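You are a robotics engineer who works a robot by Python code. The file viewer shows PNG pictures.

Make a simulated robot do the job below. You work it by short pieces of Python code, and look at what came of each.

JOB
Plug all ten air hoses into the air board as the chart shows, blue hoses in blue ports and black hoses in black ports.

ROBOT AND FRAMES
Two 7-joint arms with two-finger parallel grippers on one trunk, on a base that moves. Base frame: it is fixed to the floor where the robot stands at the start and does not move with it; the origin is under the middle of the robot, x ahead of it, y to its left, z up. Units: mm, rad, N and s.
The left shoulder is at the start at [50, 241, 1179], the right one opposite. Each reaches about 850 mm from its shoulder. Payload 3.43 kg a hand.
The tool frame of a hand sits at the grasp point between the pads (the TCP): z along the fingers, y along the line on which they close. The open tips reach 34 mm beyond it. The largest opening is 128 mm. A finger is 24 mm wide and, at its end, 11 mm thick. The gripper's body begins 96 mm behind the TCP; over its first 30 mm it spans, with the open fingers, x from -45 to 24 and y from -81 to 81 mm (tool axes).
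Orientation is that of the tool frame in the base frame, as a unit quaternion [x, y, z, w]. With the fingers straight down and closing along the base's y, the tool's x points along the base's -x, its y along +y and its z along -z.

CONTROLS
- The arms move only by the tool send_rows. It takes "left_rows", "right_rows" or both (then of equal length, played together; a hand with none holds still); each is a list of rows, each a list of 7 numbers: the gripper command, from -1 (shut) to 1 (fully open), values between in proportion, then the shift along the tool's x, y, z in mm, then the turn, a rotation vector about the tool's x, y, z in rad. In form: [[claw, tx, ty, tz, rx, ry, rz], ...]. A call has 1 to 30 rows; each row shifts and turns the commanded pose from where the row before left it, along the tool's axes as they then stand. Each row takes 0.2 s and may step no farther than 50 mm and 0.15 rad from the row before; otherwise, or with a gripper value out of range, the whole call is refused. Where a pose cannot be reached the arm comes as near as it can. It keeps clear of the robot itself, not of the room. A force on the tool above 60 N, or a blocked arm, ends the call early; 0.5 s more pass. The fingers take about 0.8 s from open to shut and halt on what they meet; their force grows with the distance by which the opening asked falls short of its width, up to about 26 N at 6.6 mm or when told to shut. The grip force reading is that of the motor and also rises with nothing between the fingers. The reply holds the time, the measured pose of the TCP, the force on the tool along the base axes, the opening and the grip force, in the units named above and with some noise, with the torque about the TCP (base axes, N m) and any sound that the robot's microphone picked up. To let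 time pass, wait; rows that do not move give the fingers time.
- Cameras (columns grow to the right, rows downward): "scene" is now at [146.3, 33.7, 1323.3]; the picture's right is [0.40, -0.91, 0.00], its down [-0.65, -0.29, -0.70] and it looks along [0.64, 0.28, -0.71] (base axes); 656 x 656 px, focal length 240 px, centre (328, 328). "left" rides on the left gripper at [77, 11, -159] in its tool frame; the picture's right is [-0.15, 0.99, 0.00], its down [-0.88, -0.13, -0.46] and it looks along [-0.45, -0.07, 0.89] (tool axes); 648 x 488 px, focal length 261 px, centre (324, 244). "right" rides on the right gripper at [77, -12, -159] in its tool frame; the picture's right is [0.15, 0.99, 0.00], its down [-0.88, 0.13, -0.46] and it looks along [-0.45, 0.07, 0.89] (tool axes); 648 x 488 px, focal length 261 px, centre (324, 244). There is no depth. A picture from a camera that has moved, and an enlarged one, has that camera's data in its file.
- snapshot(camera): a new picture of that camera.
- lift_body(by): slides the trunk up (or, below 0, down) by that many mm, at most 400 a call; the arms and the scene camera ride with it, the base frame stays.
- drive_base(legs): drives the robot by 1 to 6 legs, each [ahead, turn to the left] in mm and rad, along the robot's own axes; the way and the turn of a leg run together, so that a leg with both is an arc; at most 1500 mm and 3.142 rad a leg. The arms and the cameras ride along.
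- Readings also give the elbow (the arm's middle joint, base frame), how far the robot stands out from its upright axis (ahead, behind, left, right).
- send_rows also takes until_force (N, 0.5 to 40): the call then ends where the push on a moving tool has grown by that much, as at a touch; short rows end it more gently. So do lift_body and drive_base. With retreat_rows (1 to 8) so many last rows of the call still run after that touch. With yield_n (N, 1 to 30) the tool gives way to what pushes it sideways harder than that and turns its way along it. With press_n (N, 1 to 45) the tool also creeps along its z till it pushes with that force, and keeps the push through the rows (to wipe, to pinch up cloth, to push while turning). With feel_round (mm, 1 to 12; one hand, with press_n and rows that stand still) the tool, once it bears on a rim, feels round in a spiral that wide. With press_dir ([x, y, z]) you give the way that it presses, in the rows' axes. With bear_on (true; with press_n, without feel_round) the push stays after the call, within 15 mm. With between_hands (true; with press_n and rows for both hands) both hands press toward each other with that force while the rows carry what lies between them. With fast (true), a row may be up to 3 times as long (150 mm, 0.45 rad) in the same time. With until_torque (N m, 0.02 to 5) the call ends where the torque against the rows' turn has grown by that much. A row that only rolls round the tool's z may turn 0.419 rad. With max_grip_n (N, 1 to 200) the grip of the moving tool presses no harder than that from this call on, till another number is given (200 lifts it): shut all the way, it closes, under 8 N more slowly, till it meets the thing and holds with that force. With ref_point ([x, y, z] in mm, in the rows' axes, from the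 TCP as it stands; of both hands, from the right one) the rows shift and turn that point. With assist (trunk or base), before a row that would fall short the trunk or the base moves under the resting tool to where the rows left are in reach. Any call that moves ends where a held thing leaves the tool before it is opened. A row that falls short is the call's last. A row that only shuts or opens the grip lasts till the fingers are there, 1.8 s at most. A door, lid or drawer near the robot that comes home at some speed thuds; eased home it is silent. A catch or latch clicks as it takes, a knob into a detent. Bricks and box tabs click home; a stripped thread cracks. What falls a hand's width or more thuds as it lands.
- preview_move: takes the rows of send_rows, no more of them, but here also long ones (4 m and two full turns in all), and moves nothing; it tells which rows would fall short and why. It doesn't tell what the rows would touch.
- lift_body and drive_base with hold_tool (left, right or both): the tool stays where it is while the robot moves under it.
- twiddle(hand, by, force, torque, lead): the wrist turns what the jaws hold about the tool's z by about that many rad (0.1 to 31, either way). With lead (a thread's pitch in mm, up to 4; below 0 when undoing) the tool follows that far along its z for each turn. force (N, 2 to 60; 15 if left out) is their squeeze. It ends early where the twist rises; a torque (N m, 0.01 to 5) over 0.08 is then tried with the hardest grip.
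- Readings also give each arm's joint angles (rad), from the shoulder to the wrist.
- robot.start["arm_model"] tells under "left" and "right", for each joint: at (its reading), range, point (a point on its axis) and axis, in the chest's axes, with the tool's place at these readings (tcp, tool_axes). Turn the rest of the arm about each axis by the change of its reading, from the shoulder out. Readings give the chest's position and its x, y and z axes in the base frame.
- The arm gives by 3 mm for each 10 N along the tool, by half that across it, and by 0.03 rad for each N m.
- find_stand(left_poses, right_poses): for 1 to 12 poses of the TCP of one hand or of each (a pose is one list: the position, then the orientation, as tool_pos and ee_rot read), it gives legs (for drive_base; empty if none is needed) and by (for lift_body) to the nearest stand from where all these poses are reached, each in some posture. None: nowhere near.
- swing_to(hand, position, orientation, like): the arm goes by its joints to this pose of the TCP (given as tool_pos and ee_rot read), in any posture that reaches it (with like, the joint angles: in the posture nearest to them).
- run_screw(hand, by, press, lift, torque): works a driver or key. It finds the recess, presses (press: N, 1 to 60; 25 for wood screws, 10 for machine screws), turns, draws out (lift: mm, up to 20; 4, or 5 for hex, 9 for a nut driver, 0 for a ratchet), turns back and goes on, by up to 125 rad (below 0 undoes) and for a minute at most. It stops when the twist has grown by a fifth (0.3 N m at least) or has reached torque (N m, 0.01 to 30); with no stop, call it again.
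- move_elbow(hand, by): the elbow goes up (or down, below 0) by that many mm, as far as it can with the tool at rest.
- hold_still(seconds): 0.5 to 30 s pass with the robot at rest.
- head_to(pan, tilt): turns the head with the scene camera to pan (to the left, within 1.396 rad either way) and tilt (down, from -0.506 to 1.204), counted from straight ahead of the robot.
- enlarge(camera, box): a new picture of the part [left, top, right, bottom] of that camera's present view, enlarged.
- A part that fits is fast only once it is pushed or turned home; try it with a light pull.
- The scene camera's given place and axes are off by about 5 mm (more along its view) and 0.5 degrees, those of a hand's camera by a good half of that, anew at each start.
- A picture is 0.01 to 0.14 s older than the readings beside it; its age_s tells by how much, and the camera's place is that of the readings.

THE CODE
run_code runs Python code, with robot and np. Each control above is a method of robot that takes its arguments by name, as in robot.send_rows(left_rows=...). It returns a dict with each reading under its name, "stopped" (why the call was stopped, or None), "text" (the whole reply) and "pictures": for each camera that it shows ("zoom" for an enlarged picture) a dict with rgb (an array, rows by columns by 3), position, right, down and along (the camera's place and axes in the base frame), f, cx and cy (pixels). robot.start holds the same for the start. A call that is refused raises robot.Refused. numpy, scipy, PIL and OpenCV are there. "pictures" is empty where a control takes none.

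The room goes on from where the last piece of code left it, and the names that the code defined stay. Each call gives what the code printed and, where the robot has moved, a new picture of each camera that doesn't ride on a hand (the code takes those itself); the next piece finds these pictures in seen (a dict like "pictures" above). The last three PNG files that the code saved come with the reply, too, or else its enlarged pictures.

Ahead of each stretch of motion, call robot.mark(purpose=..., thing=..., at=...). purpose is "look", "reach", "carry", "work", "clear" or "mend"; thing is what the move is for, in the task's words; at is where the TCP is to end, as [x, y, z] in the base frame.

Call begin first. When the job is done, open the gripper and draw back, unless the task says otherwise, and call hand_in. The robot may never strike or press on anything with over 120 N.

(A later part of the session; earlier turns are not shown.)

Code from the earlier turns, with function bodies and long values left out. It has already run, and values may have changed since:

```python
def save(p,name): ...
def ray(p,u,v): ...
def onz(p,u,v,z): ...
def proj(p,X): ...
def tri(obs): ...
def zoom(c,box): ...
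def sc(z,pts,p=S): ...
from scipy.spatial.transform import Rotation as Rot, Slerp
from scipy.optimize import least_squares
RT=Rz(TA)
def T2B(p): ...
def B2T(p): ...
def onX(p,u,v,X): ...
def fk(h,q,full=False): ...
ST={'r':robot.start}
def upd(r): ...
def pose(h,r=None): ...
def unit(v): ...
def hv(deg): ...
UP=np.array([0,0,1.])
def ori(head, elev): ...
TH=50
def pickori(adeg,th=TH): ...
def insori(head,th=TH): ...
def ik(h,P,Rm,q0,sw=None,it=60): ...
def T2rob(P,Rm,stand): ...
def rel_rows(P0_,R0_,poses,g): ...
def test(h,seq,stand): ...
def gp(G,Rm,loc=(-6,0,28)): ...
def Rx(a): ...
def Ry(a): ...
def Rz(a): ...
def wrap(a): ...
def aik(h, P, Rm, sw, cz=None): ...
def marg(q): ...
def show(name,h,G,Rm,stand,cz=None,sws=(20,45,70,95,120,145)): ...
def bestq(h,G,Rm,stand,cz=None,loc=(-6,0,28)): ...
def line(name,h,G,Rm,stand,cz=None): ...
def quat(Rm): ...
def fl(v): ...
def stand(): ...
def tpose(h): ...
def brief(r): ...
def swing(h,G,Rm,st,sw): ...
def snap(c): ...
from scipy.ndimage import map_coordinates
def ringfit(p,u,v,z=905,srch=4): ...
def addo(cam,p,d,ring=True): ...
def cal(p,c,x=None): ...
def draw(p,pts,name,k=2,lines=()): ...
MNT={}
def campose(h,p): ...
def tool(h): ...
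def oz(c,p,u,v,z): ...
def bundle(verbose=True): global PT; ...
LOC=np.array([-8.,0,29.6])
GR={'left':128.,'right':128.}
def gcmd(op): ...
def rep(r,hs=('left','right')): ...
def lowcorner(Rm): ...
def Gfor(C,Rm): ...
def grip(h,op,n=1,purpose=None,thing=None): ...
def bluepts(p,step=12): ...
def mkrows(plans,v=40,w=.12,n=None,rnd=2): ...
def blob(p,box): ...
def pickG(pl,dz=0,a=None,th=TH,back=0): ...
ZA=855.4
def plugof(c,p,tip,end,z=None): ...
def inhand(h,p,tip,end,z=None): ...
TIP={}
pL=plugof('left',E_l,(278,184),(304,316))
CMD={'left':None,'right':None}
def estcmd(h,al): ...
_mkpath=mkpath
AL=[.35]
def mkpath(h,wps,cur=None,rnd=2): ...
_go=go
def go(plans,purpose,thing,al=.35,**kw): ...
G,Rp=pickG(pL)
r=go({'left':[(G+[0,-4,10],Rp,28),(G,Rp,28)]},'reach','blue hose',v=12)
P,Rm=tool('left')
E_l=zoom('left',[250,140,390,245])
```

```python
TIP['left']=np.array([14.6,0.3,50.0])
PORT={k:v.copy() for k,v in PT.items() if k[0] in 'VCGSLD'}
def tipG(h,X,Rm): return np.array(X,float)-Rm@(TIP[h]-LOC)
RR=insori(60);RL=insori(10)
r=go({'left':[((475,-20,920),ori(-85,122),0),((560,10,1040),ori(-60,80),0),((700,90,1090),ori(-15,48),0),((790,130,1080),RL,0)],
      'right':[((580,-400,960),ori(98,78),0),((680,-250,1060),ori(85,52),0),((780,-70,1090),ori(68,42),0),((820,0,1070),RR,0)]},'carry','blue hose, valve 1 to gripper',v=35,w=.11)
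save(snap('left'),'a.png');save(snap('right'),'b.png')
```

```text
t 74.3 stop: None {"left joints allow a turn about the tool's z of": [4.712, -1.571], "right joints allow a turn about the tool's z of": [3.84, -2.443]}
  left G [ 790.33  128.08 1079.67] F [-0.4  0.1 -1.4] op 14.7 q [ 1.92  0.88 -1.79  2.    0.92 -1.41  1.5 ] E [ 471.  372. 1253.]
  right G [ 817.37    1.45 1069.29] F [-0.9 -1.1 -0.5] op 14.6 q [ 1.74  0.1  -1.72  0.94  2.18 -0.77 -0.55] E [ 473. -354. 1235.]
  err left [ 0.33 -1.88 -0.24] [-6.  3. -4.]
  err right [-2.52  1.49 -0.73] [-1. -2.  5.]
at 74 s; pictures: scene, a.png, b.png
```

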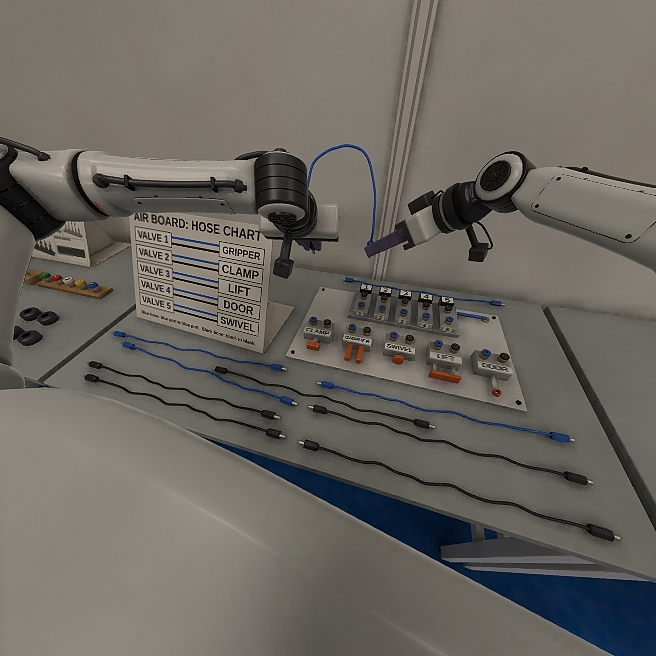

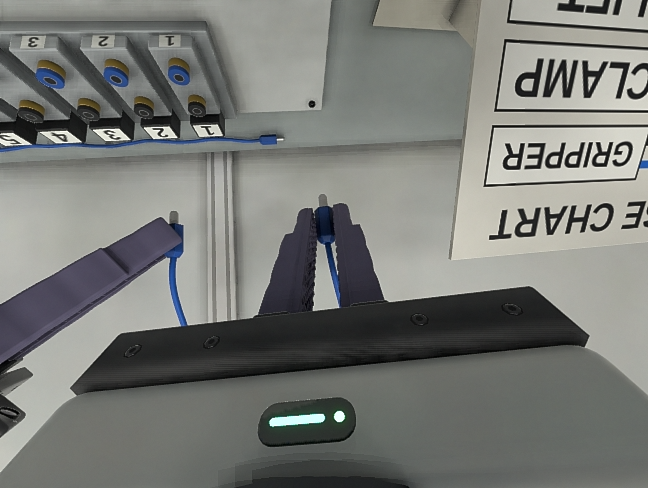

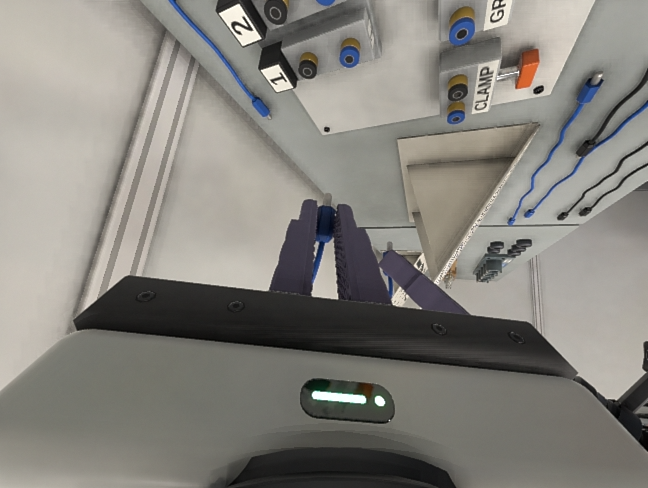

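```python
RR=insori(62);RL=insori(-25)
r=go({'left':[((745,60,1020),insori(-12),0),(tipG('left',PORT['Gb']+[0,0,30],RL),RL,0),(tipG('left',PORT['Gb']+[0,0,8],RL),RL,0)],
      'right':[(tipG('right',PORT['V1b']+[0,0,6],RR),RR,0)]},'carry','blue hose, valve 1 to gripper',v=25,w=.1)
def zat(c,X,size):
    p=snap(c);u,v=proj(cal(p,c),T2B(X));Hh,Ww=p['rgb'].shape[:2];a=size/2;b=a*Hh/Ww
    return zoom(c,[round(u-a),round(v-b),round(u+a),round(v+b)])
E_r=zat('right',PORT['V1b']+[0,0,8],108);E_l=zat('left',PORT['Gb']+[0,0,8],108);E_s=zat('scene',(PORT['V1b']+PORT['Gb'])/2,80)
save(E_r,'a.png');save(E_l,'b.png');save(E_s,'c.png')
```

```text
t 77.1 stop: None {"left joints allow a turn about the tool's z of": [4.887, -3.142], "right joints allow a turn about the tool's z of": [4.014, -2.269]}
  left G [720.35   9.69 938.1 ] F [-0.2  0.6 -1. ] op 14.7 q [ 1.62  0.93 -1.91  2.2   0.52 -0.96  1.4 ] E [ 470.  383. 1178.]
  right G [813.25   4.55 936.5 ] F [ 0.7  0.6 -1.2] op 14.6 q [ 1.5   0.09 -1.73  0.91  2.14 -0.63 -0.71] E [ 476. -353. 1152.]
  err left [ 0.51 -2.34 -0.2 ] [-4.  3.  1.]
  err right [-2.5   0.98  0.8 ] [-0.  2. -3.]
at 77 s; pictures: scene, a.png, b.png, c.png
```

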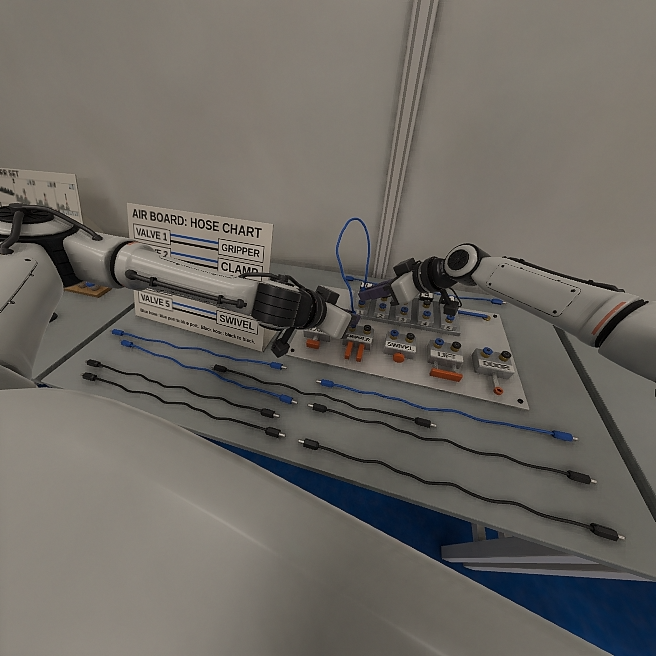

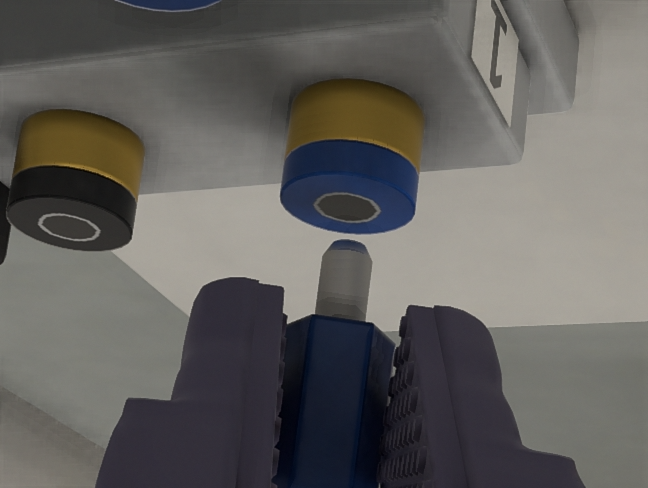

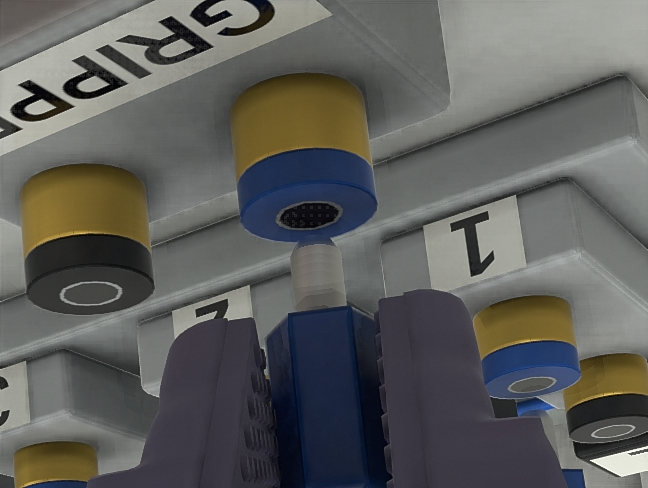

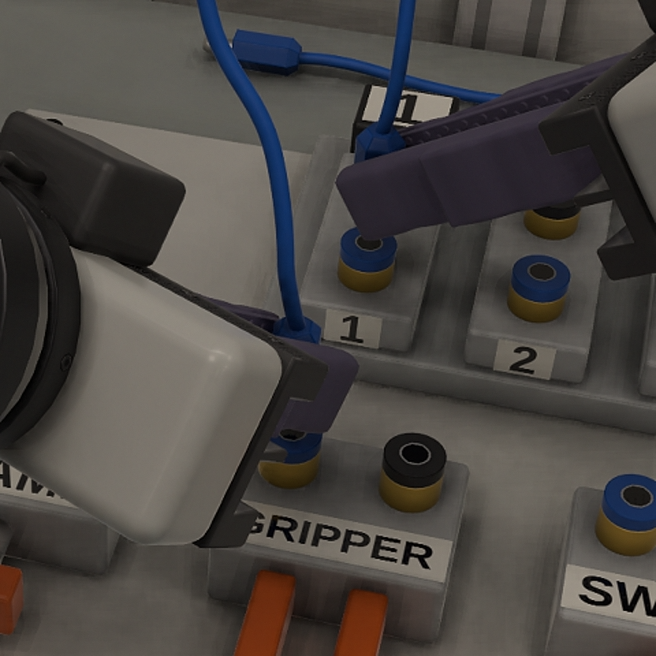

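```python
def ringfind(p,X,srch=14):
    g=p['rgb'][...,:2].astype(np.float32).mean(2);t=np.linspace(0,2*np.pi,64,endpoint=False);c=np.stack([np.cos(t),np.sin(t),0*t],1)
    c0=proj(p,X);Hh,Ww=g.shape
    if (X-p['position'])@p['along']<20 or not(10<c0[0]<Ww-10 and 10<c0[1]<Hh-10): return None
    E=[proj(p,X+c*rr)-c0 for rr in (4.3,3.2,5.4)]
    def vals(U):
        U=np.atleast_2d(U);v=[map_coordinates(g,[(U[:,None,1]+e[None,:,1]-.5).ravel(),(U[:,None,0]+e[None,:,0]-.5).ravel()],order=1,mode='nearest').reshape(len(U),-1) for e in E]
        return np.clip(v[0]-np.maximum(v[1],v[2])*.6-np.minimum(v[1],v[2])*.4,-25,70)
    a=np.arange(-srch,srch+.1,1);U=np.stack(np.meshgrid(a,a),-1).reshape(-1,2)+c0;u=U[vals(U).mean(1).argmax()]
    a=np.arange(-1,1.01,.1);U=np.stack(np.meshgrid(a,a),-1).reshape(-1,2)+u;V=vals(U);i=V.mean(1).argmax()
    return U[i],V[i].mean(),(V[i]>8).mean()
def pnp(h,port,verbose=True):
    obs=[];ims=[]
    pf=snap(h);cf=cal(pf,h);near=sorted(PORT,key=lambda k:np.linalg.norm(PORT[k]-PORT[port]))
    for k in near:
        X=T2B(PORT[k]);d=(X-cf['position'])@cf['along']
        if d<50 or d>380:continue
        u,v=proj(cf,X)
        if not(30<u<618 and 25<v<300):continue
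        z=zoom(h,[round(u-54),round(max(0,v-40)),round(u+54),round(max(0,v-40))+81]);o=ringfind(cal(z,h),X,int(3.5*z['f']/d))
        if o is not None and o[1]>14 and o[2]>.72: obs.append((k,z,o[0]))
        if len(obs)>=6:break
    P,Rm=campose(h,pf)
    def res(x):
        Rd=Rot.from_rotvec(x[3:]).as_matrix();out=[]
        for k,z,uv in obs:
            X=Rd.T@(T2B(PORT[k])-P-x[:3])+P;out.append((proj(cal(z,h),X)-uv)/(.6 if k==port else 1.2))
        return np.concatenate(out+[x[:3]/1.8,x[3:]/.004])
    o=least_squares(res,np.zeros(6));x=o.x
    sd=np.sqrt(np.diag(np.linalg.inv(o.jac.T@o.jac)))[:3]
    if verbose: print(' pnp',h,[k for k,_,_ in obs],'shift',B2T(x[:3]),'rot',(x[3:]*1e3).round(1),'sd',sd,'res',np.abs(o.fun[:-6]).max().round(1) if obs else None)
    return B2T(P+x[:3]),RT.T@Rot.from_rotvec(x[3:]).as_matrix()@Rm
def tipfrom(h,p,u,v,hgt=6.4):
    P,Rm=campose(h,p);o,d=ray(cal(p,h),u,v);o=Rm.T@(o-P);d=Rm.T@d
    n=np.array([np.cos(np.radians(TH)),0,-np.sin(np.radians(TH))]);c=np.array([-11.6,0,34])
    return o+d*((hgt+n@c-n@o)/(n@d))
for h,port,p,uv in (('right','V1b',E_r,(349,240)),('left','Gb',E_l,(315,236))):
    P,Rm=pnp(h,port);t=tipfrom(h,p,*uv);print(h,'tip tool',t,TIP[h],'tip-port',P+Rm@t-PORT[port],'with old tip',P+Rm@TIP[h]-PORT[port])
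    if h=='right': print('scene px of tip',proj(cal(E_s,'scene'),T2B(P+Rm@t)),'port',proj(cal(E_s,'scene'),T2B(PORT[port])),ringfind(cal(E_s,'scene'),T2B(PORT['V2b'])),proj(cal(E_s,'scene'),T2B(PORT['V2b'])))
save(zat('scene',PORT['V1b']+[0,0,8],36),'a.png');save(zat('left',PORT['V1b']+[0,0,12],70),'b.png');save(zat('right',PORT['Gb']+[0,0,12],108),'c.png')
```

```text
pnp right ['V1b', 'V1k', 'V2b', 'V2k', 'Gb', 'Gk'] shift [ 0.82 -3.02 -0.98] rot [ 0.6 -3.2  3.9] sd [0.12 0.16 0.1 ] res 1.6
right tip tool [14.93 -0.18 47.91] [14.5  -0.36 49.63] tip-port [-2.55 -3.37  6.6 ] with old tip [-1.65 -2.04  5.82]
scene px of tip [378.31 233.48] port [367.79 242.41] (array([541.92, 271.82]), np.float32(29.234371), np.float64(1.0)) [540.72 272.02]
 pnp left ['Gb', 'Gk', 'Ck', 'V1b', 'Sb', 'Cb'] shift [-1.17  2.5  -2.33] rot [-0.2  2.3 -0.7] sd [0.22 0.13 0.14] res 0.7
left tip tool [16.61  1.31 49.32] [14.6  0.3 50. ] tip-port [-2.13  1.68  4.26] with old tip [-0.9   0.    5.37]
at 77 s; pictures: a.png, b.png, c.png
```

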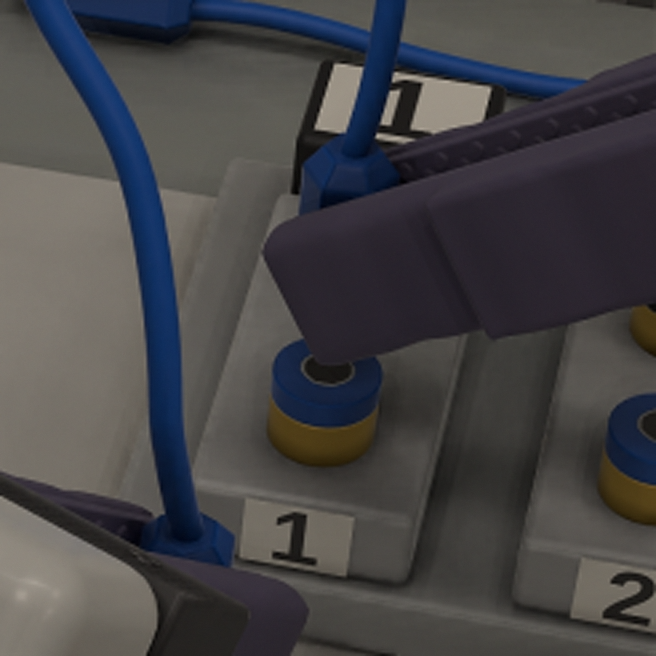

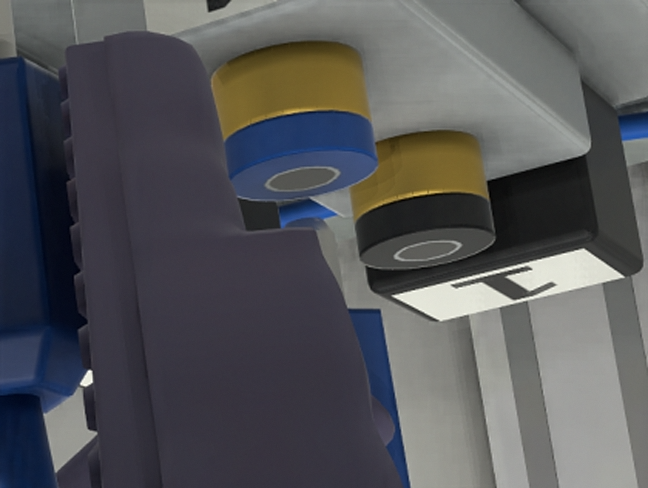

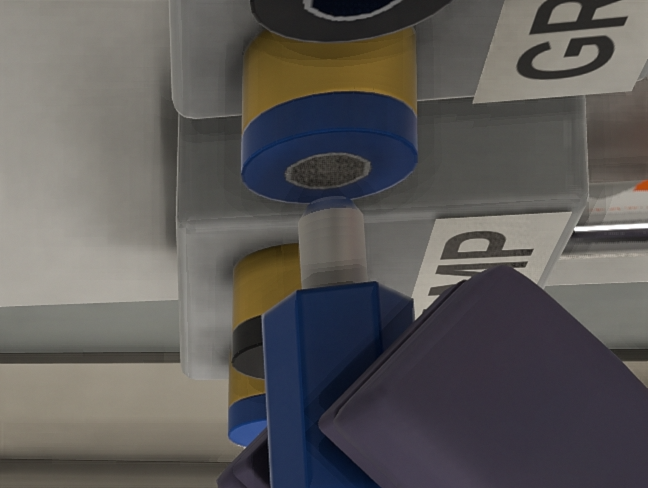

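```python
def fixcam(p,h,PR):
    # picture p with its camera put where the corrected tool pose PR (table frame) says
    P,Rm=T2B(PR[0]),RT@PR[1];M=Rm@MNT[h][1];q=dict(p);q.update(position=P+Rm@MNT[h][0],right=M[:,0],down=M[:,1],along=M[:,2]);return cal(q,h)
PRr=pnp('right','V1b');PRl=pnp('left','Gb')
zb=zat('left',PORT['V1b']+[0,0,12],70);zc=zat('right',PORT['Gb']+[0,0,12],108);za_=zat('scene',PORT['V1b']+[0,0,8],36)
nH=np.array([np.cos(np.radians(TH)),0,-np.sin(np.radians(TH))]);cH=np.array([-11.6,0,34])
X,e=tri([(fixcam(E_l,'left',PRl),315,236),(fixcam(zc,'right',PRr),332,196)]);X=B2T(X);t=PRl[1].T@(X-PRl[0]);print('left tip-port',X-PORT['Gb'],e,t,'hgt',nH@(t-cH))
X,e=tri([(fixcam(E_r,'right',PRr),349,240),(fixcam(zb,'left',PRl),309,217)]);X=B2T(X);t=PRr[1].T@(X-PRr[0]);print('right tip-port',X-PORT['V1b'],e,t,'hgt',nH@(t-cH))
cs=cal(za_,'scene');print('port px',proj(cs,T2B(PORT['V1b'])),'seen (327,369); cone top pred',proj(cs,T2B(X+[0,0,42])),'seen (352,155)')
```

```text
pnp right ['V1b', 'V1k', 'V2b', 'V2k', 'Gb', 'Gk'] shift [ 0.81 -2.99 -0.99] rot [ 0.5 -3.4  3.5] sd [0.12 0.16 0.1 ] res 1.6
 pnp left ['Gb', 'Gk', 'Ck', 'V1b', 'Sb', 'Cb'] shift [-1.13  2.5  -2.36] rot [-0.3  2.2 -0.9] sd [0.22 0.13 0.14] res 0.7
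left tip-port [-0.34  0.59  3.15] [0.2, 0.2] [16.13  1.08 51.59] hgt 4.351627515341095
right tip-port [-0.87  0.19  5.09] [0.2, 0.2] [13.57  0.   51.87] hgt 2.4857701441264357
port px [325.64 368.99] seen (327,369); cone top pred [350.46 150.18] seen (352,155)
at 77 s; pictures: 265_zoom.png, 267_zoom.png, 269_zoom.png
```

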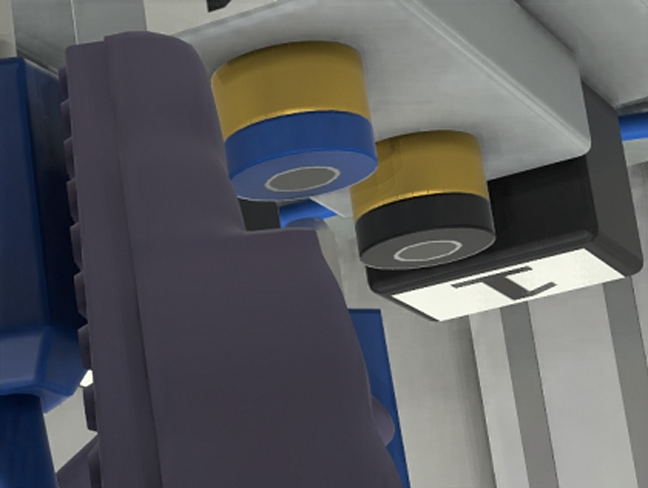

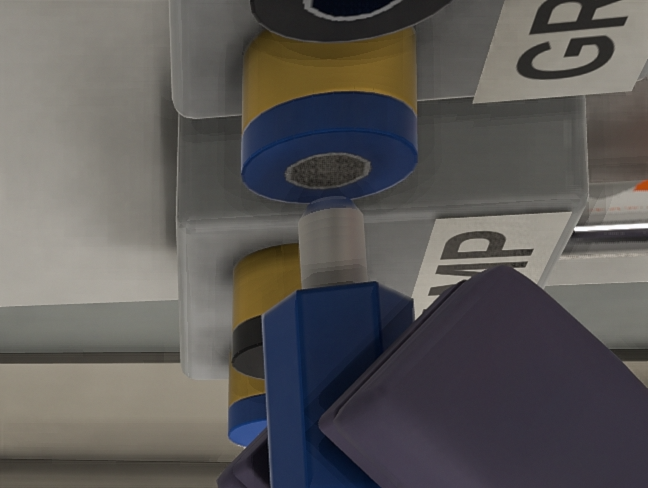

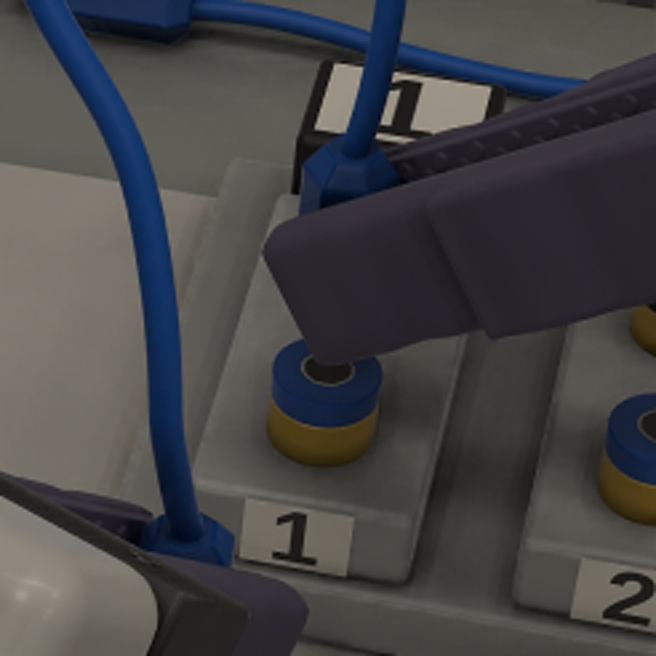

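```python
def shift(h,ds,purpose,thing,op=None,**kw):
    # relative steps in the table frame, one row each
    P,Rm=tool(h);g=gcmd(GR[h] if op is None else op)
    rows=[[g]+fl(Rm.T@np.array(d,float))+[0,0,0] for d in ds]
    robot.mark(purpose=purpose,thing=thing,at=fl(T2B(P+np.sum(ds,0))))
    r=upd(robot.send_rows(**{h+'_rows':rows},**kw))
    if op is not None:GR[h]=op
    CMD[h]=None;rep(r,(h,));return r
r=shift('right',[(0.9,-0.2,-1.5)]+[(0,0,-2.5)]*8,'work','blue hose into valve 1',until_force=15)
print(r['text'][:300])
PR=pnp('right','V1b');print(PR[0]+PR[1]@np.array([13.57,0,51.87])-PORT['V1b'])
save(zat('right',PORT['V1b']+[0,0,8],108),'a.png')
```

```text
t 79.3 stop: None {"right joints allow a turn about the tool's z of": [4.014, -2.269]}
  right G [814.56   3.98 922.71] F [-5.   0.4 10.7] op 14.6 q [ 1.45  0.08 -1.7   0.87  2.14 -0.63 -0.77] E [ 472. -349. 1137.]
time: 79.3
left_tool_pos: [655.6, 226.3, 951.1]
left_ee_rot: [0.063, 0.904, -0.03, 0.422]
left_force: [-0.6, -0.9, 0.0]
left_ft_torque: [0.02, 0.0, -0.03]
left_opening: 14.7
left_grip_force: 25.9
left_joint angles: [1.621, 0.932, -1.913, 2.199, 0.52, -0.96, 1.395]
left_elbow: [337.5, 506.4, 1181.5]

 pnp right ['V1b', 'V1k', 'V2b', 'V2k', 'Gb', 'Gk'] shift [ 0.49 -2.88 -1.73] rot [-1.1 -2.4  2.7] sd [0.09 0.15 0.08] res 1.5
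[ 0.23  0.15 -9.44]
at 79 s; pictures: scene, a.png
```

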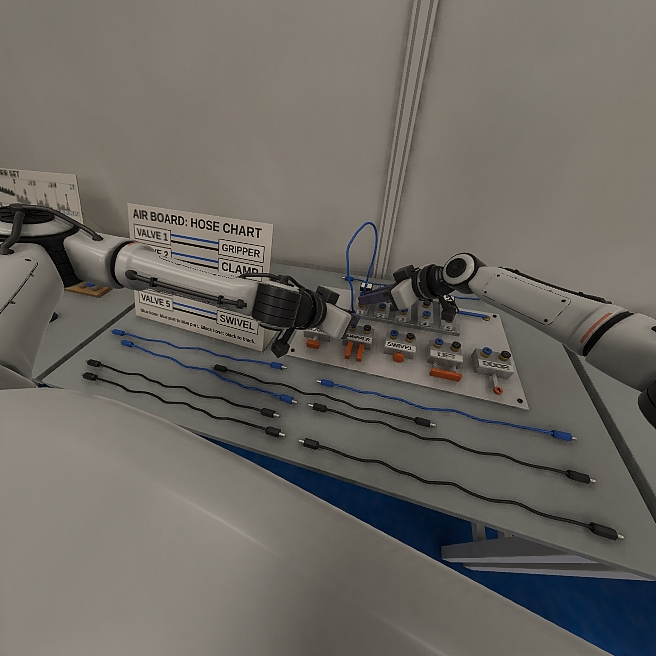

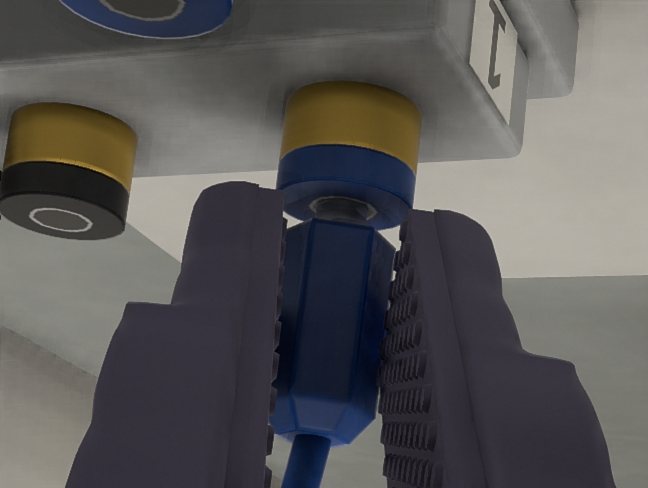

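```python
r=shift('right',[(-0.4,0,-1.5)]*2+[(0,0,-1.5)]*3,'work','blue hose into valve 1',until_force=14)
print(r['right_ft_torque'])
PR=pnp('right','V1b');print(PR[0]+PR[1]@np.array([13.57,0,51.87])-PORT['V1b'])
save(zat('right',PORT['V1b']+[0,0,8],108),'a.png');save(zat('left',PORT['V1b']+[0,0,12],70),'b.png')
```

```text
t 80.6 stop: None {"right joints allow a turn about the tool's z of": [4.014, -2.269], 'heard': 'snap'}
  right G [813.42   4.05 917.87] F [-3.3 -0.9 13. ] op 14.6 q [ 1.44  0.08 -1.69  0.87  2.13 -0.62 -0.77] E [ 472. -348. 1134.]
[0.3, 0.03, 0.1]
 pnp right ['V1k', 'V2b', 'V2k', 'Gb', 'Gk', 'V3b'] shift [ 1.46 -2.81 -1.84] rot [ 2.  -2.6  2.5] sd [0.07 0.12 0.09] res 0.7
[  0.25   0.43 -14.28]
at 81 s; pictures: scene, a.png, b.png
```

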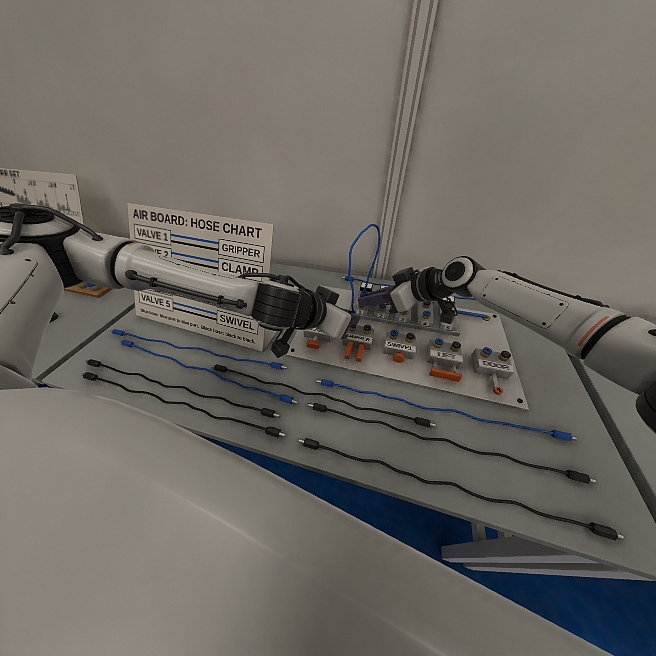

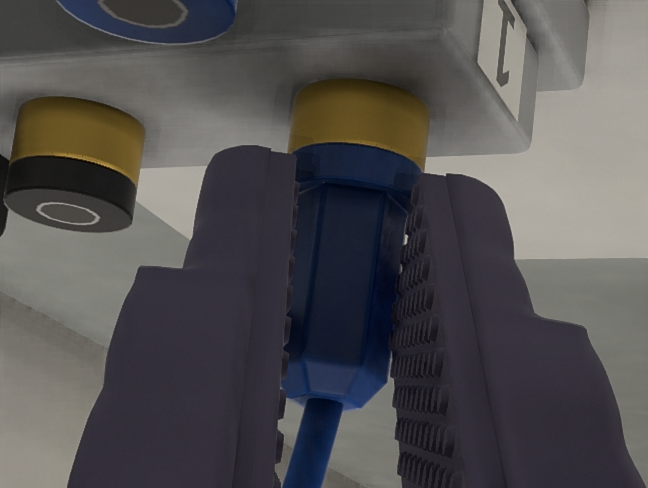

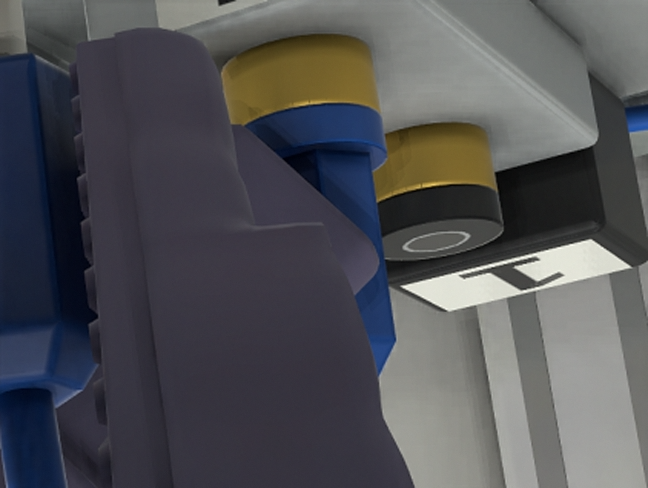

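```python
r=shift('right',[(0,0,4),(0,0,4),(0,0,2.5)],'work','blue hose in valve 1, light pull')
PR=pnp('right','V1b');print(PR[0]+PR[1]@np.array([13.57,0,51.87])-PORT['V1b'])
save(zat('right',PORT['V1b']+[0,0,8],108),'a.png')
PRl=pnp('left','Gb');print('left',PRl[0]+PRl[1]@np.array([16.13,1.08,51.59])-PORT['Gb'])
```

```text
t 81.4 stop: None {"right joints allow a turn about the tool's z of": [4.014, -2.269]}
  right G [813.27   4.41 916.95] F [0.4 2.5 0.8] op 14.6 q [ 1.45  0.08 -1.7   0.88  2.12 -0.63 -0.74] E [ 472. -347. 1136.]
 pnp right ['V1k', 'V2b', 'V2k', 'Gb', 'Gk', 'V3b'] shift [ 1.68 -2.96 -0.91] rot [ 3.7 -1.1  2.2] sd [0.07 0.12 0.09] res 1.0
[  0.06   0.31 -14.29]
 pnp left ['Gb', 'Gk', 'Ck', 'Sb', 'Cb', 'V1k'] shift [ 0.05  0.4  -1.34] rot [-1.3  1.2  0.9] sd [0.2  0.12 0.13] res 0.2
left [-0.54  1.17  2.92]
at 81 s; pictures: scene, a.png
```

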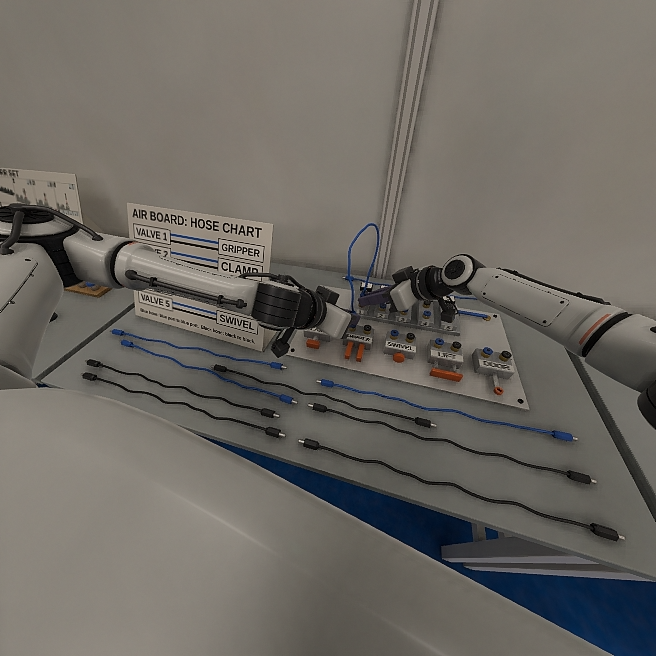

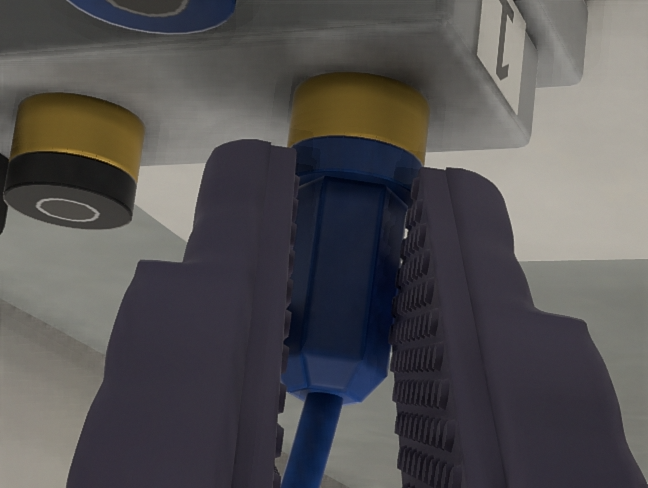

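```python
r=shift('right',[(0,0,2.5),(0,0,2.5)],'work','blue hose in valve 1, light pull')
PR=pnp('right','V1b');print(PR[0]+PR[1]@np.array([13.57,0,51.87])-PORT['V1b'])
r=shift('left',[(0.5,-1.1,-1.0)]+[(0,0,-3)]*9,'work','blue hose into gripper',until_force=20)
PRl=pnp('left','Gb');print('left',PRl[0]+PRl[1]@np.array([16.13,1.08,51.59])-PORT['Gb'])
save(zat('left',PORT['Gb']+[0,0,8],108),'a.png');save(zat('right',PORT['Gb']+[0,0,12],108),'b.png')
```

```text
t 82.0 stop: None {"right joints allow a turn about the tool's z of": [4.014, -2.269]}
  right G [814.13   3.68 916.06] F [ 2.8  4.6 -7.1] op 14.6 q [ 1.45  0.08 -1.7   0.88  2.11 -0.63 -0.73] E [ 472. -349. 1135.]
 pnp right ['V1k', 'V2b', 'V2k', 'Gb', 'Gk', 'V3b'] shift [ 0.86 -2.07 -0.04] rot [ 4.3 -3.5  3.1] sd [0.07 0.12 0.09] res 0.9
[  0.05   0.24 -14.31]
t 84.5 stop: None {"left joints allow a turn about the tool's z of": [5.061, -3.142], 'heard': 'snap'}
  left G [719.26  10.3  919.34] F [-4.9  2.9 17.3] op 14.7 q [ 1.58  0.92 -1.94  2.18  0.42 -0.94  1.45] E [ 473.  378. 1171.]
 pnp left ['Gk', 'Ck', 'Sb', 'Cb', 'V1k', 'Sk'] shift [ 0.16  1.61 -0.87] rot [-0.7  1.6  0.5] sd [0.23 0.14 0.14] res 0.4
left [  0.59   0.16 -13.95]
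at 85 s; pictures: scene, a.png, b.png
```

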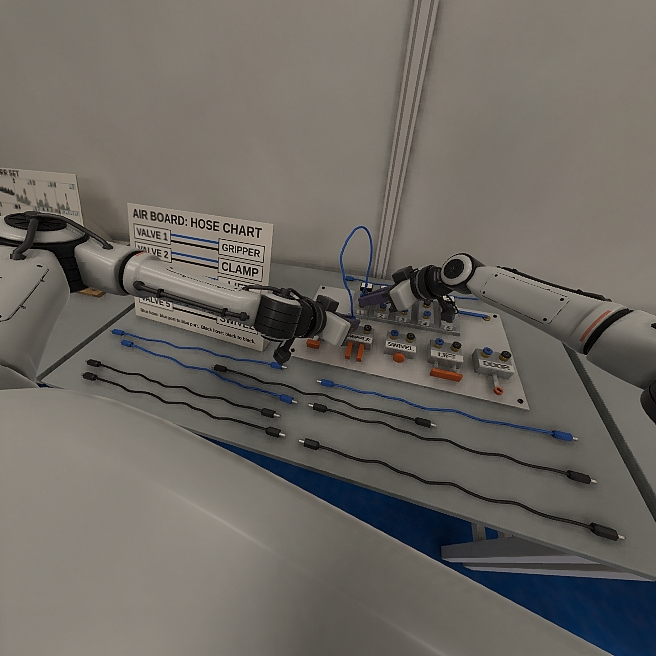

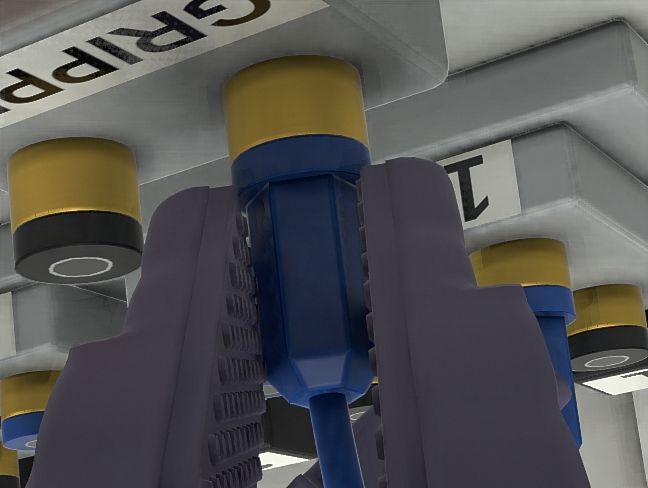

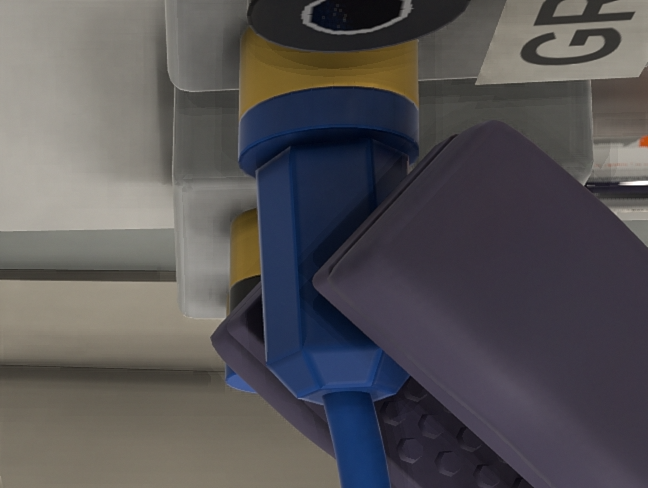

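```python
def shift2(d,purpose,thing,ops=None,**kw):
    rows={}
    for h,ds in d.items():
        P,Rm=tool(h);op=(ops or {}).get(h,GR[h]);op=op if hasattr(op,'__len__') else [op]*len(ds)
        rows[h+'_rows']=[[gcmd(o)]+fl(Rm.T@np.array(x,float))+[0,0,0] for x,o in zip(ds,op)];GR[h]=op[-1];CMD[h]=None;end=P+np.sum(ds,0)
    robot.mark(purpose=purpose,thing=thing,at=fl(T2B(end)))
    r=upd(robot.send_rows(**rows,**kw));rep(r,list(d));return r
r=shift2({'right':[(0.3,1,-1.3)]*3,'left':[(0,0,6),(0,0,6),(0,0,4)]},'work','blue hose in gripper, light pull')
PRl=pnp('left','Gb');print('left',PRl[0]+PRl[1]@np.array([16.13,1.08,51.59])-PORT['Gb'])
```

```text
t 85.4 stop: None {"left joints allow a turn about the tool's z of": [4.887, -3.142], "right joints allow a turn about the tool's z of": [4.014, -2.269]}
  right G [813.18   4.36 917.36] F [-2.6 -0.3 -0.7] op 14.6 q [ 1.46  0.07 -1.72  0.87  2.15 -0.63 -0.75] E [ 474. -347. 1139.]
  left G [720.15  10.26 921.31] F [ 3.  -3.1 -8.5] op 14.7 q [ 1.6   0.92 -1.94  2.18  0.49 -0.94  1.42] E [ 476.  381. 1180.]
 pnp left ['Gk', 'Ck', 'Sb', 'Cb', 'V1k', 'Sk'] shift [-0.01  1.44 -2.8 ] rot [-0.8  1.3  1. ] sd [0.23 0.14 0.14] res 0.5
left [  0.31   0.28 -13.97]
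at 86 s; pictures: scene, 363_zoom.png, 364_zoom.png, 365_zoom.png
```

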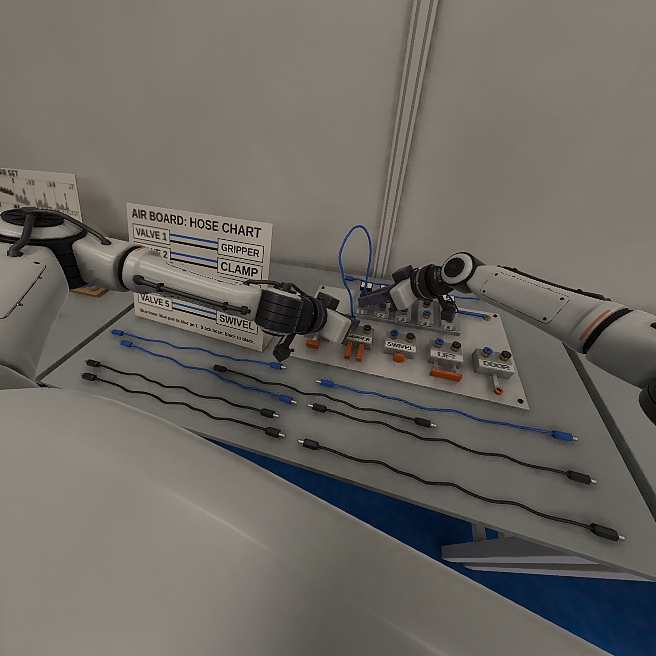

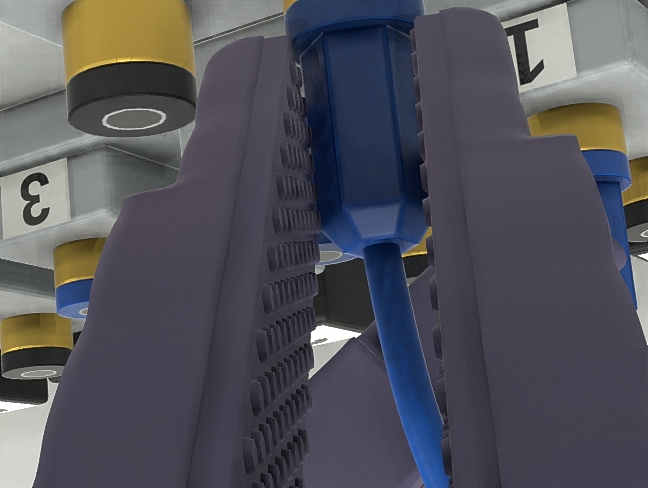

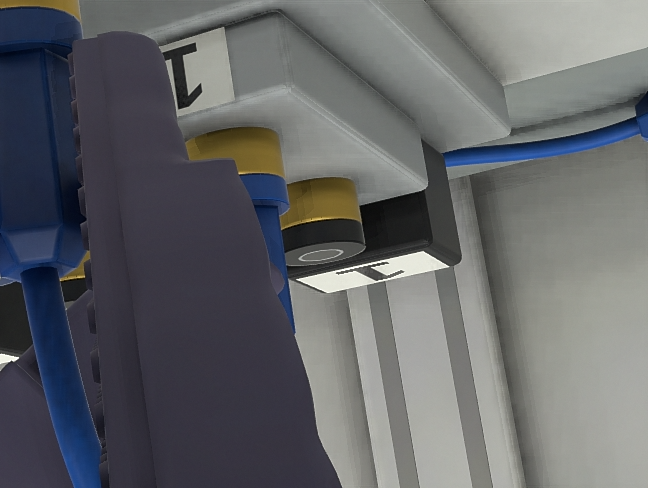

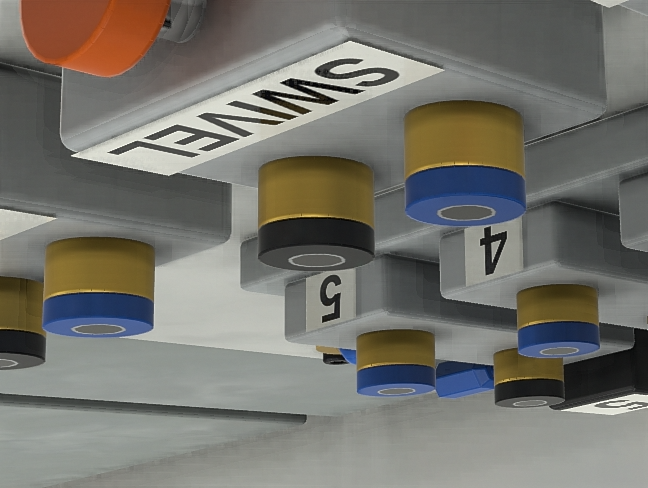

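```python
def release(hs,thing,dz=None,op=27):
    d={h:[(0,0,(dz or {}).get(h,0)),(0,0,0),(0,0,0)] for h in hs}
    rows={}
    for h in hs:
        P,Rm=tool(h);rows[h+'_rows']=[[gcmd(op)]+fl(Rm.T@np.array(x,float))+[0,0,0] for x in d[h]];GR[h]=op;CMD[h]=None
    robot.mark(purpose='clear',thing=thing,at=fl(pose(hs[0])[0]))
    r=upd(robot.send_rows(**rows));print('released',[(r[h+'_opening'],B2T(r[h+'_force']).round(1)) for h in hs]);return r
def back(h,d,up=0):
    P,Rm=tool(h);return P+Rm@LOC-Rm[:,2]*d+UP*up
release(('left','right'),'blue hose, valve 1 to gripper',{'left':-4})
r=go({'left':[(back('left',40),None,27),(back('left',110,-10),None,28)],'right':[(back('right',40),None,27),(back('right',110,-10),None,28)]},'clear','blue hose, valve 1 to gripper',v=25)
save(zat('scene',(760,10,1000),170),'a.png')
s=stand();print(s)
for hd in (15,25,35,45):
    st=(s[0],s[1],hd);print(hd)
    for nm,XL,YL,XR,YR in (('k5',437,555,436,114),('k4',470,582,469,140),('b2',540,557,506,116),('b3',562,612,582,171)):
        line(nm+'L','left',(XL,YL,857),pickori(90),st);line(nm+'R','right',(XR,YR,857),pickori(-90),st)
```

```text
released [(26.7, array([ 0.1, -0. ,  0. ])), (26.4, array([ 0. , -0.3, -0.8]))]
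6 rows; preview: left hand would fall short: row 6 (row 6: joint 4 at its end (1 is at the shoulder); short by 3.0 mm and 0.0 rad; the last pose is in reach with the trunk moved by 50.0 mm; with assist the robot looks for a place from which the rows are in reach)
(np.float64(152.66244042437577), np.float64(-51.98710689847938), np.float64(-8.276449954985324))
15
k5L        m0.45 sw75 [ 1.64  1.23 -2.04  1.95  0.83 -1.56 -0.96] E [ 182.  501. 1178.] W [ 437.  390. 1063.]
k5R        m-0.24 sw105 [ 1.23 -0.64 -1.6   0.67  1.28 -2.17  0.03] E [ 425.  -19. 1099.] W [ 436.  279. 1063.]
k4L        m0.50 sw75 [ 1.6   1.16 -1.98  1.78  0.85 -1.5  -1.06] E [ 203.  498. 1175.] W [ 470.  417. 1063.]
k4R out
b2L        m0.51 sw70 [ 1.65  0.9  -2.06  1.56  0.98 -1.47 -1.03] E [ 277.  472. 1186.] W [ 540.  392. 1063.]
b2R out
b3L        m0.60 sw75 [ 1.52  0.9  -1.88  1.32  0.93 -1.41 -1.23] E [ 279.  470. 1163.] W [ 562.  447. 1063.]
b3R out
25
k5L        m0.47 sw75 [ 1.59  0.93 -1.97  1.79  0.87 -1.54 -1.01] E [ 176.  488. 1175.] W [ 437.  390. 1063.]
k5R        m-0.01 sw80 [ 1.45 -0.41 -1.87  0.97  1.8  -1.98  0.27] E [ 490.   -6. 1141.] W [ 436.  279. 1063.]
k4L        m0.53 sw75 [ 1.56  0.86 -1.93  1.6   0.89 -1.48 -1.11] E [ 197.  481. 1171.] W [ 470.  417. 1063.]
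k4R        m-0.10 sw95 [ 1.33 -0.5  -1.67  0.65  1.45 -2.11  0.04] E [ 460.    9. 1113.] W [ 469.  305. 1063.]
b2L        m0.56 sw70 [ 1.6   0.61 -2.    1.34  1.02 -1.43 -1.11] E [ 267.  447. 1178.] W [ 540.  392. 1063.]
b2R        m0.00 sw75 [ 1.47 -0.4  -1.93  0.77  1.75 -1.98  0.02] E [ 492.   -8. 1144.] W [ 506.  281. 1063.]
b3L        m0.65 sw75 [ 1.5   0.58 -1.87  1.07  0.97 -1.36 -1.33] E [ 276.  440. 1155.] W [ 562.  447. 1063.]
b3R out
35
k5L        m0.53 sw70 [ 1.64  0.63 -2.04  1.6   0.96 -1.45 -1.04] E [ 173.  462. 1187.] W [ 437.  390. 1063.]
k5R        m0.18 sw65 [ 1.62 -0.22 -2.04  1.22  2.07 -1.79  0.38] E [ 528.   20. 1185.] W [ 436.  279. 1063.]
k4L        m0.58 sw75 [ 1.54  0.57 -1.91  1.39  0.92 -1.43 -1.19] E [ 190.  454. 1165.] W [ 470.  417. 1063.]
k4R        m0.13 sw65 [ 1.58 -0.27 -2.05  0.99  2.02 -1.86  0.23] E [ 516.   29. 1173.] W [ 469.  305. 1063.]
b2L        m0.59 sw75 [ 1.51  0.32 -1.88  1.08  0.98 -1.41 -1.26] E [ 254.  411. 1155.] W [ 540.  392. 1063.]
b2R        m0.21 sw55 [ 1.67 -0.2  -2.19  1.08  2.11 -1.77  0.16] E [ 534.   14. 1198.] W [ 506.  281. 1063.]
b3L        m0.63 sw90 [ 1.38  0.23 -1.59  0.7   0.79 -1.34 -1.55] E [ 273.  388. 1120.] W [ 562.  447. 1063.]
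b3R out
45
k5L        m0.57 sw75 [ 1.54  0.38 -1.91  1.38  0.93 -1.44 -1.18] E [ 157.  431. 1165.] W [ 437.  390. 1063.]
k5R        m0.35 sw60 [ 1.7  -0.02 -2.13  1.43  2.16 -1.66  0.48] E [ 560.   47. 1209.] W [ 436.  279. 1063.]
k4L        m0.64 sw75 [ 1.52  0.28 -1.89  1.13  0.95 -1.36 -1.31] E [ 184.  415. 1157.] W [ 470.  417. 1063.]
k4R        m0.32 sw55 [ 1.71 -0.07 -2.19  1.25  2.19 -1.69  0.33] E [ 550.   56. 1211.] W [ 469.  305. 1063.]
b2L        m0.40 sw95 [ 1.35 -0.   -1.56  0.71  0.71 -1.41 -1.52] E [ 246.  354. 1113.] W [ 540.  392. 1063.]
b2R        m0.33 sw55 [ 1.73  0.05 -2.21  1.33  2.14 -1.68  0.29] E [ 576.   32. 1216.] W [ 506.  281. 1063.]
b3L out
b3R        m0.20 sw45 [ 1.64 -0.12 -2.37  0.77  2.19 -1.8  -0.09] E [ 540.   65. 1186.] W [ 582.  336. 1063.]
at 86 s; pictures: scene, a.png
```

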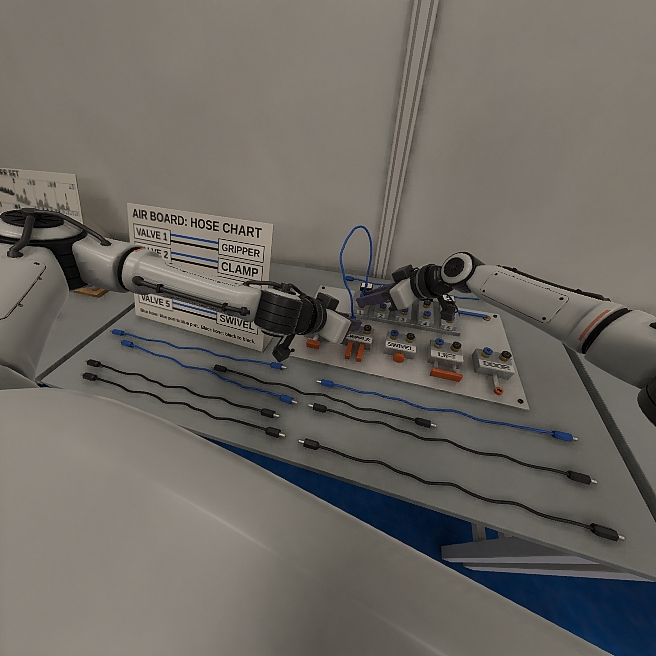

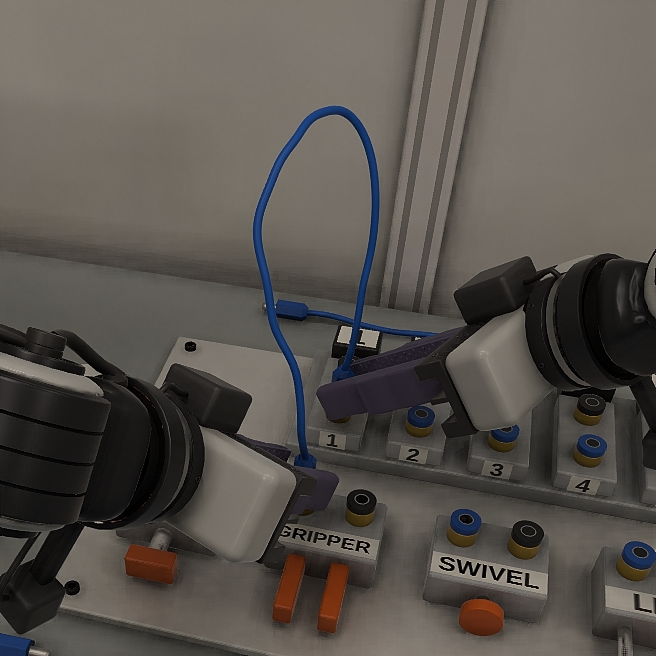

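```python
def ride(G,Rm,hd):
    # where to be now so as to be at (G,Rm) once the base has turned in place to heading hd
    s=stand();c=np.array([s[0],s[1],0]);Q=Rz(np.radians(s[2]-hd));return c+Q@(np.array(G,float)-c),Q@Rm
def turn(hd,purpose,thing,ahead=0,**kw):
    s=stand();P,_=tool('right');c=np.array([s[0],s[1],0])
    robot.mark(purpose=purpose,thing=thing,at=fl(T2B(c+Rz(np.radians(hd-s[2]))@(P-c))))
    r=upd(robot.drive_base(legs=[[float(ahead),float(np.radians(hd-s[2]))]],**kw));CMD['left']=CMD['right']=None;print('stand',np.round(stand(),1),r['stopped']);return r
gl=ride((330,450,980),ori(-90,90),38);gr=ride((436,125,930),pickori(-90,56),38)
print(gl[0],gr[0])
r=go({'left':[(back('left',45),None,27),((660,70,1000),ori(-50,55),28),(gl[0],gl[1],28)],
      'right':[(back('right',50),None,27),((720,-130,1020),ori(62,55),28),((560,-170,1010),ori(52,95),28),(gr[0],gr[1],28)]},'reach','black hose',v=35,w=.12)
if r is not None:
    turn(38,'reach','black hose')
    save(snap('right'),'a.png')
```

```text
[638.01 166.82 980.  ] [ 476.41 -134.42  930.  ]
t 90.9 stop: None {"left joints allow a turn about the tool's z of": [1.396, -4.538], "right joints allow a turn about the tool's z of": [1.047, -3.491]}
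  left G [640.19 166.72 981.69] F [ 0.6 -0.5 -0.6] op 27.4 q [ 2.03  0.98 -1.96  1.79  1.82 -1.52 -1.48] E [ 445.  397. 1255.]
  right G [ 478.02 -133.86  928.29] F [0.4 0.4 0.7] op 27.5 q [ 1.96 -0.15 -2.12  1.41  2.33 -1.64  0.36] E [ 459. -280. 1285.]
  err left [ 2.06 -0.01  1.7 ] [-2. -3.  4.]
  err right [ 1.57  0.62 -1.71] [-2. -2. -0.]
stand [153.5 -56.1  39. ] None
at 94 s; pictures: scene, a.png
```

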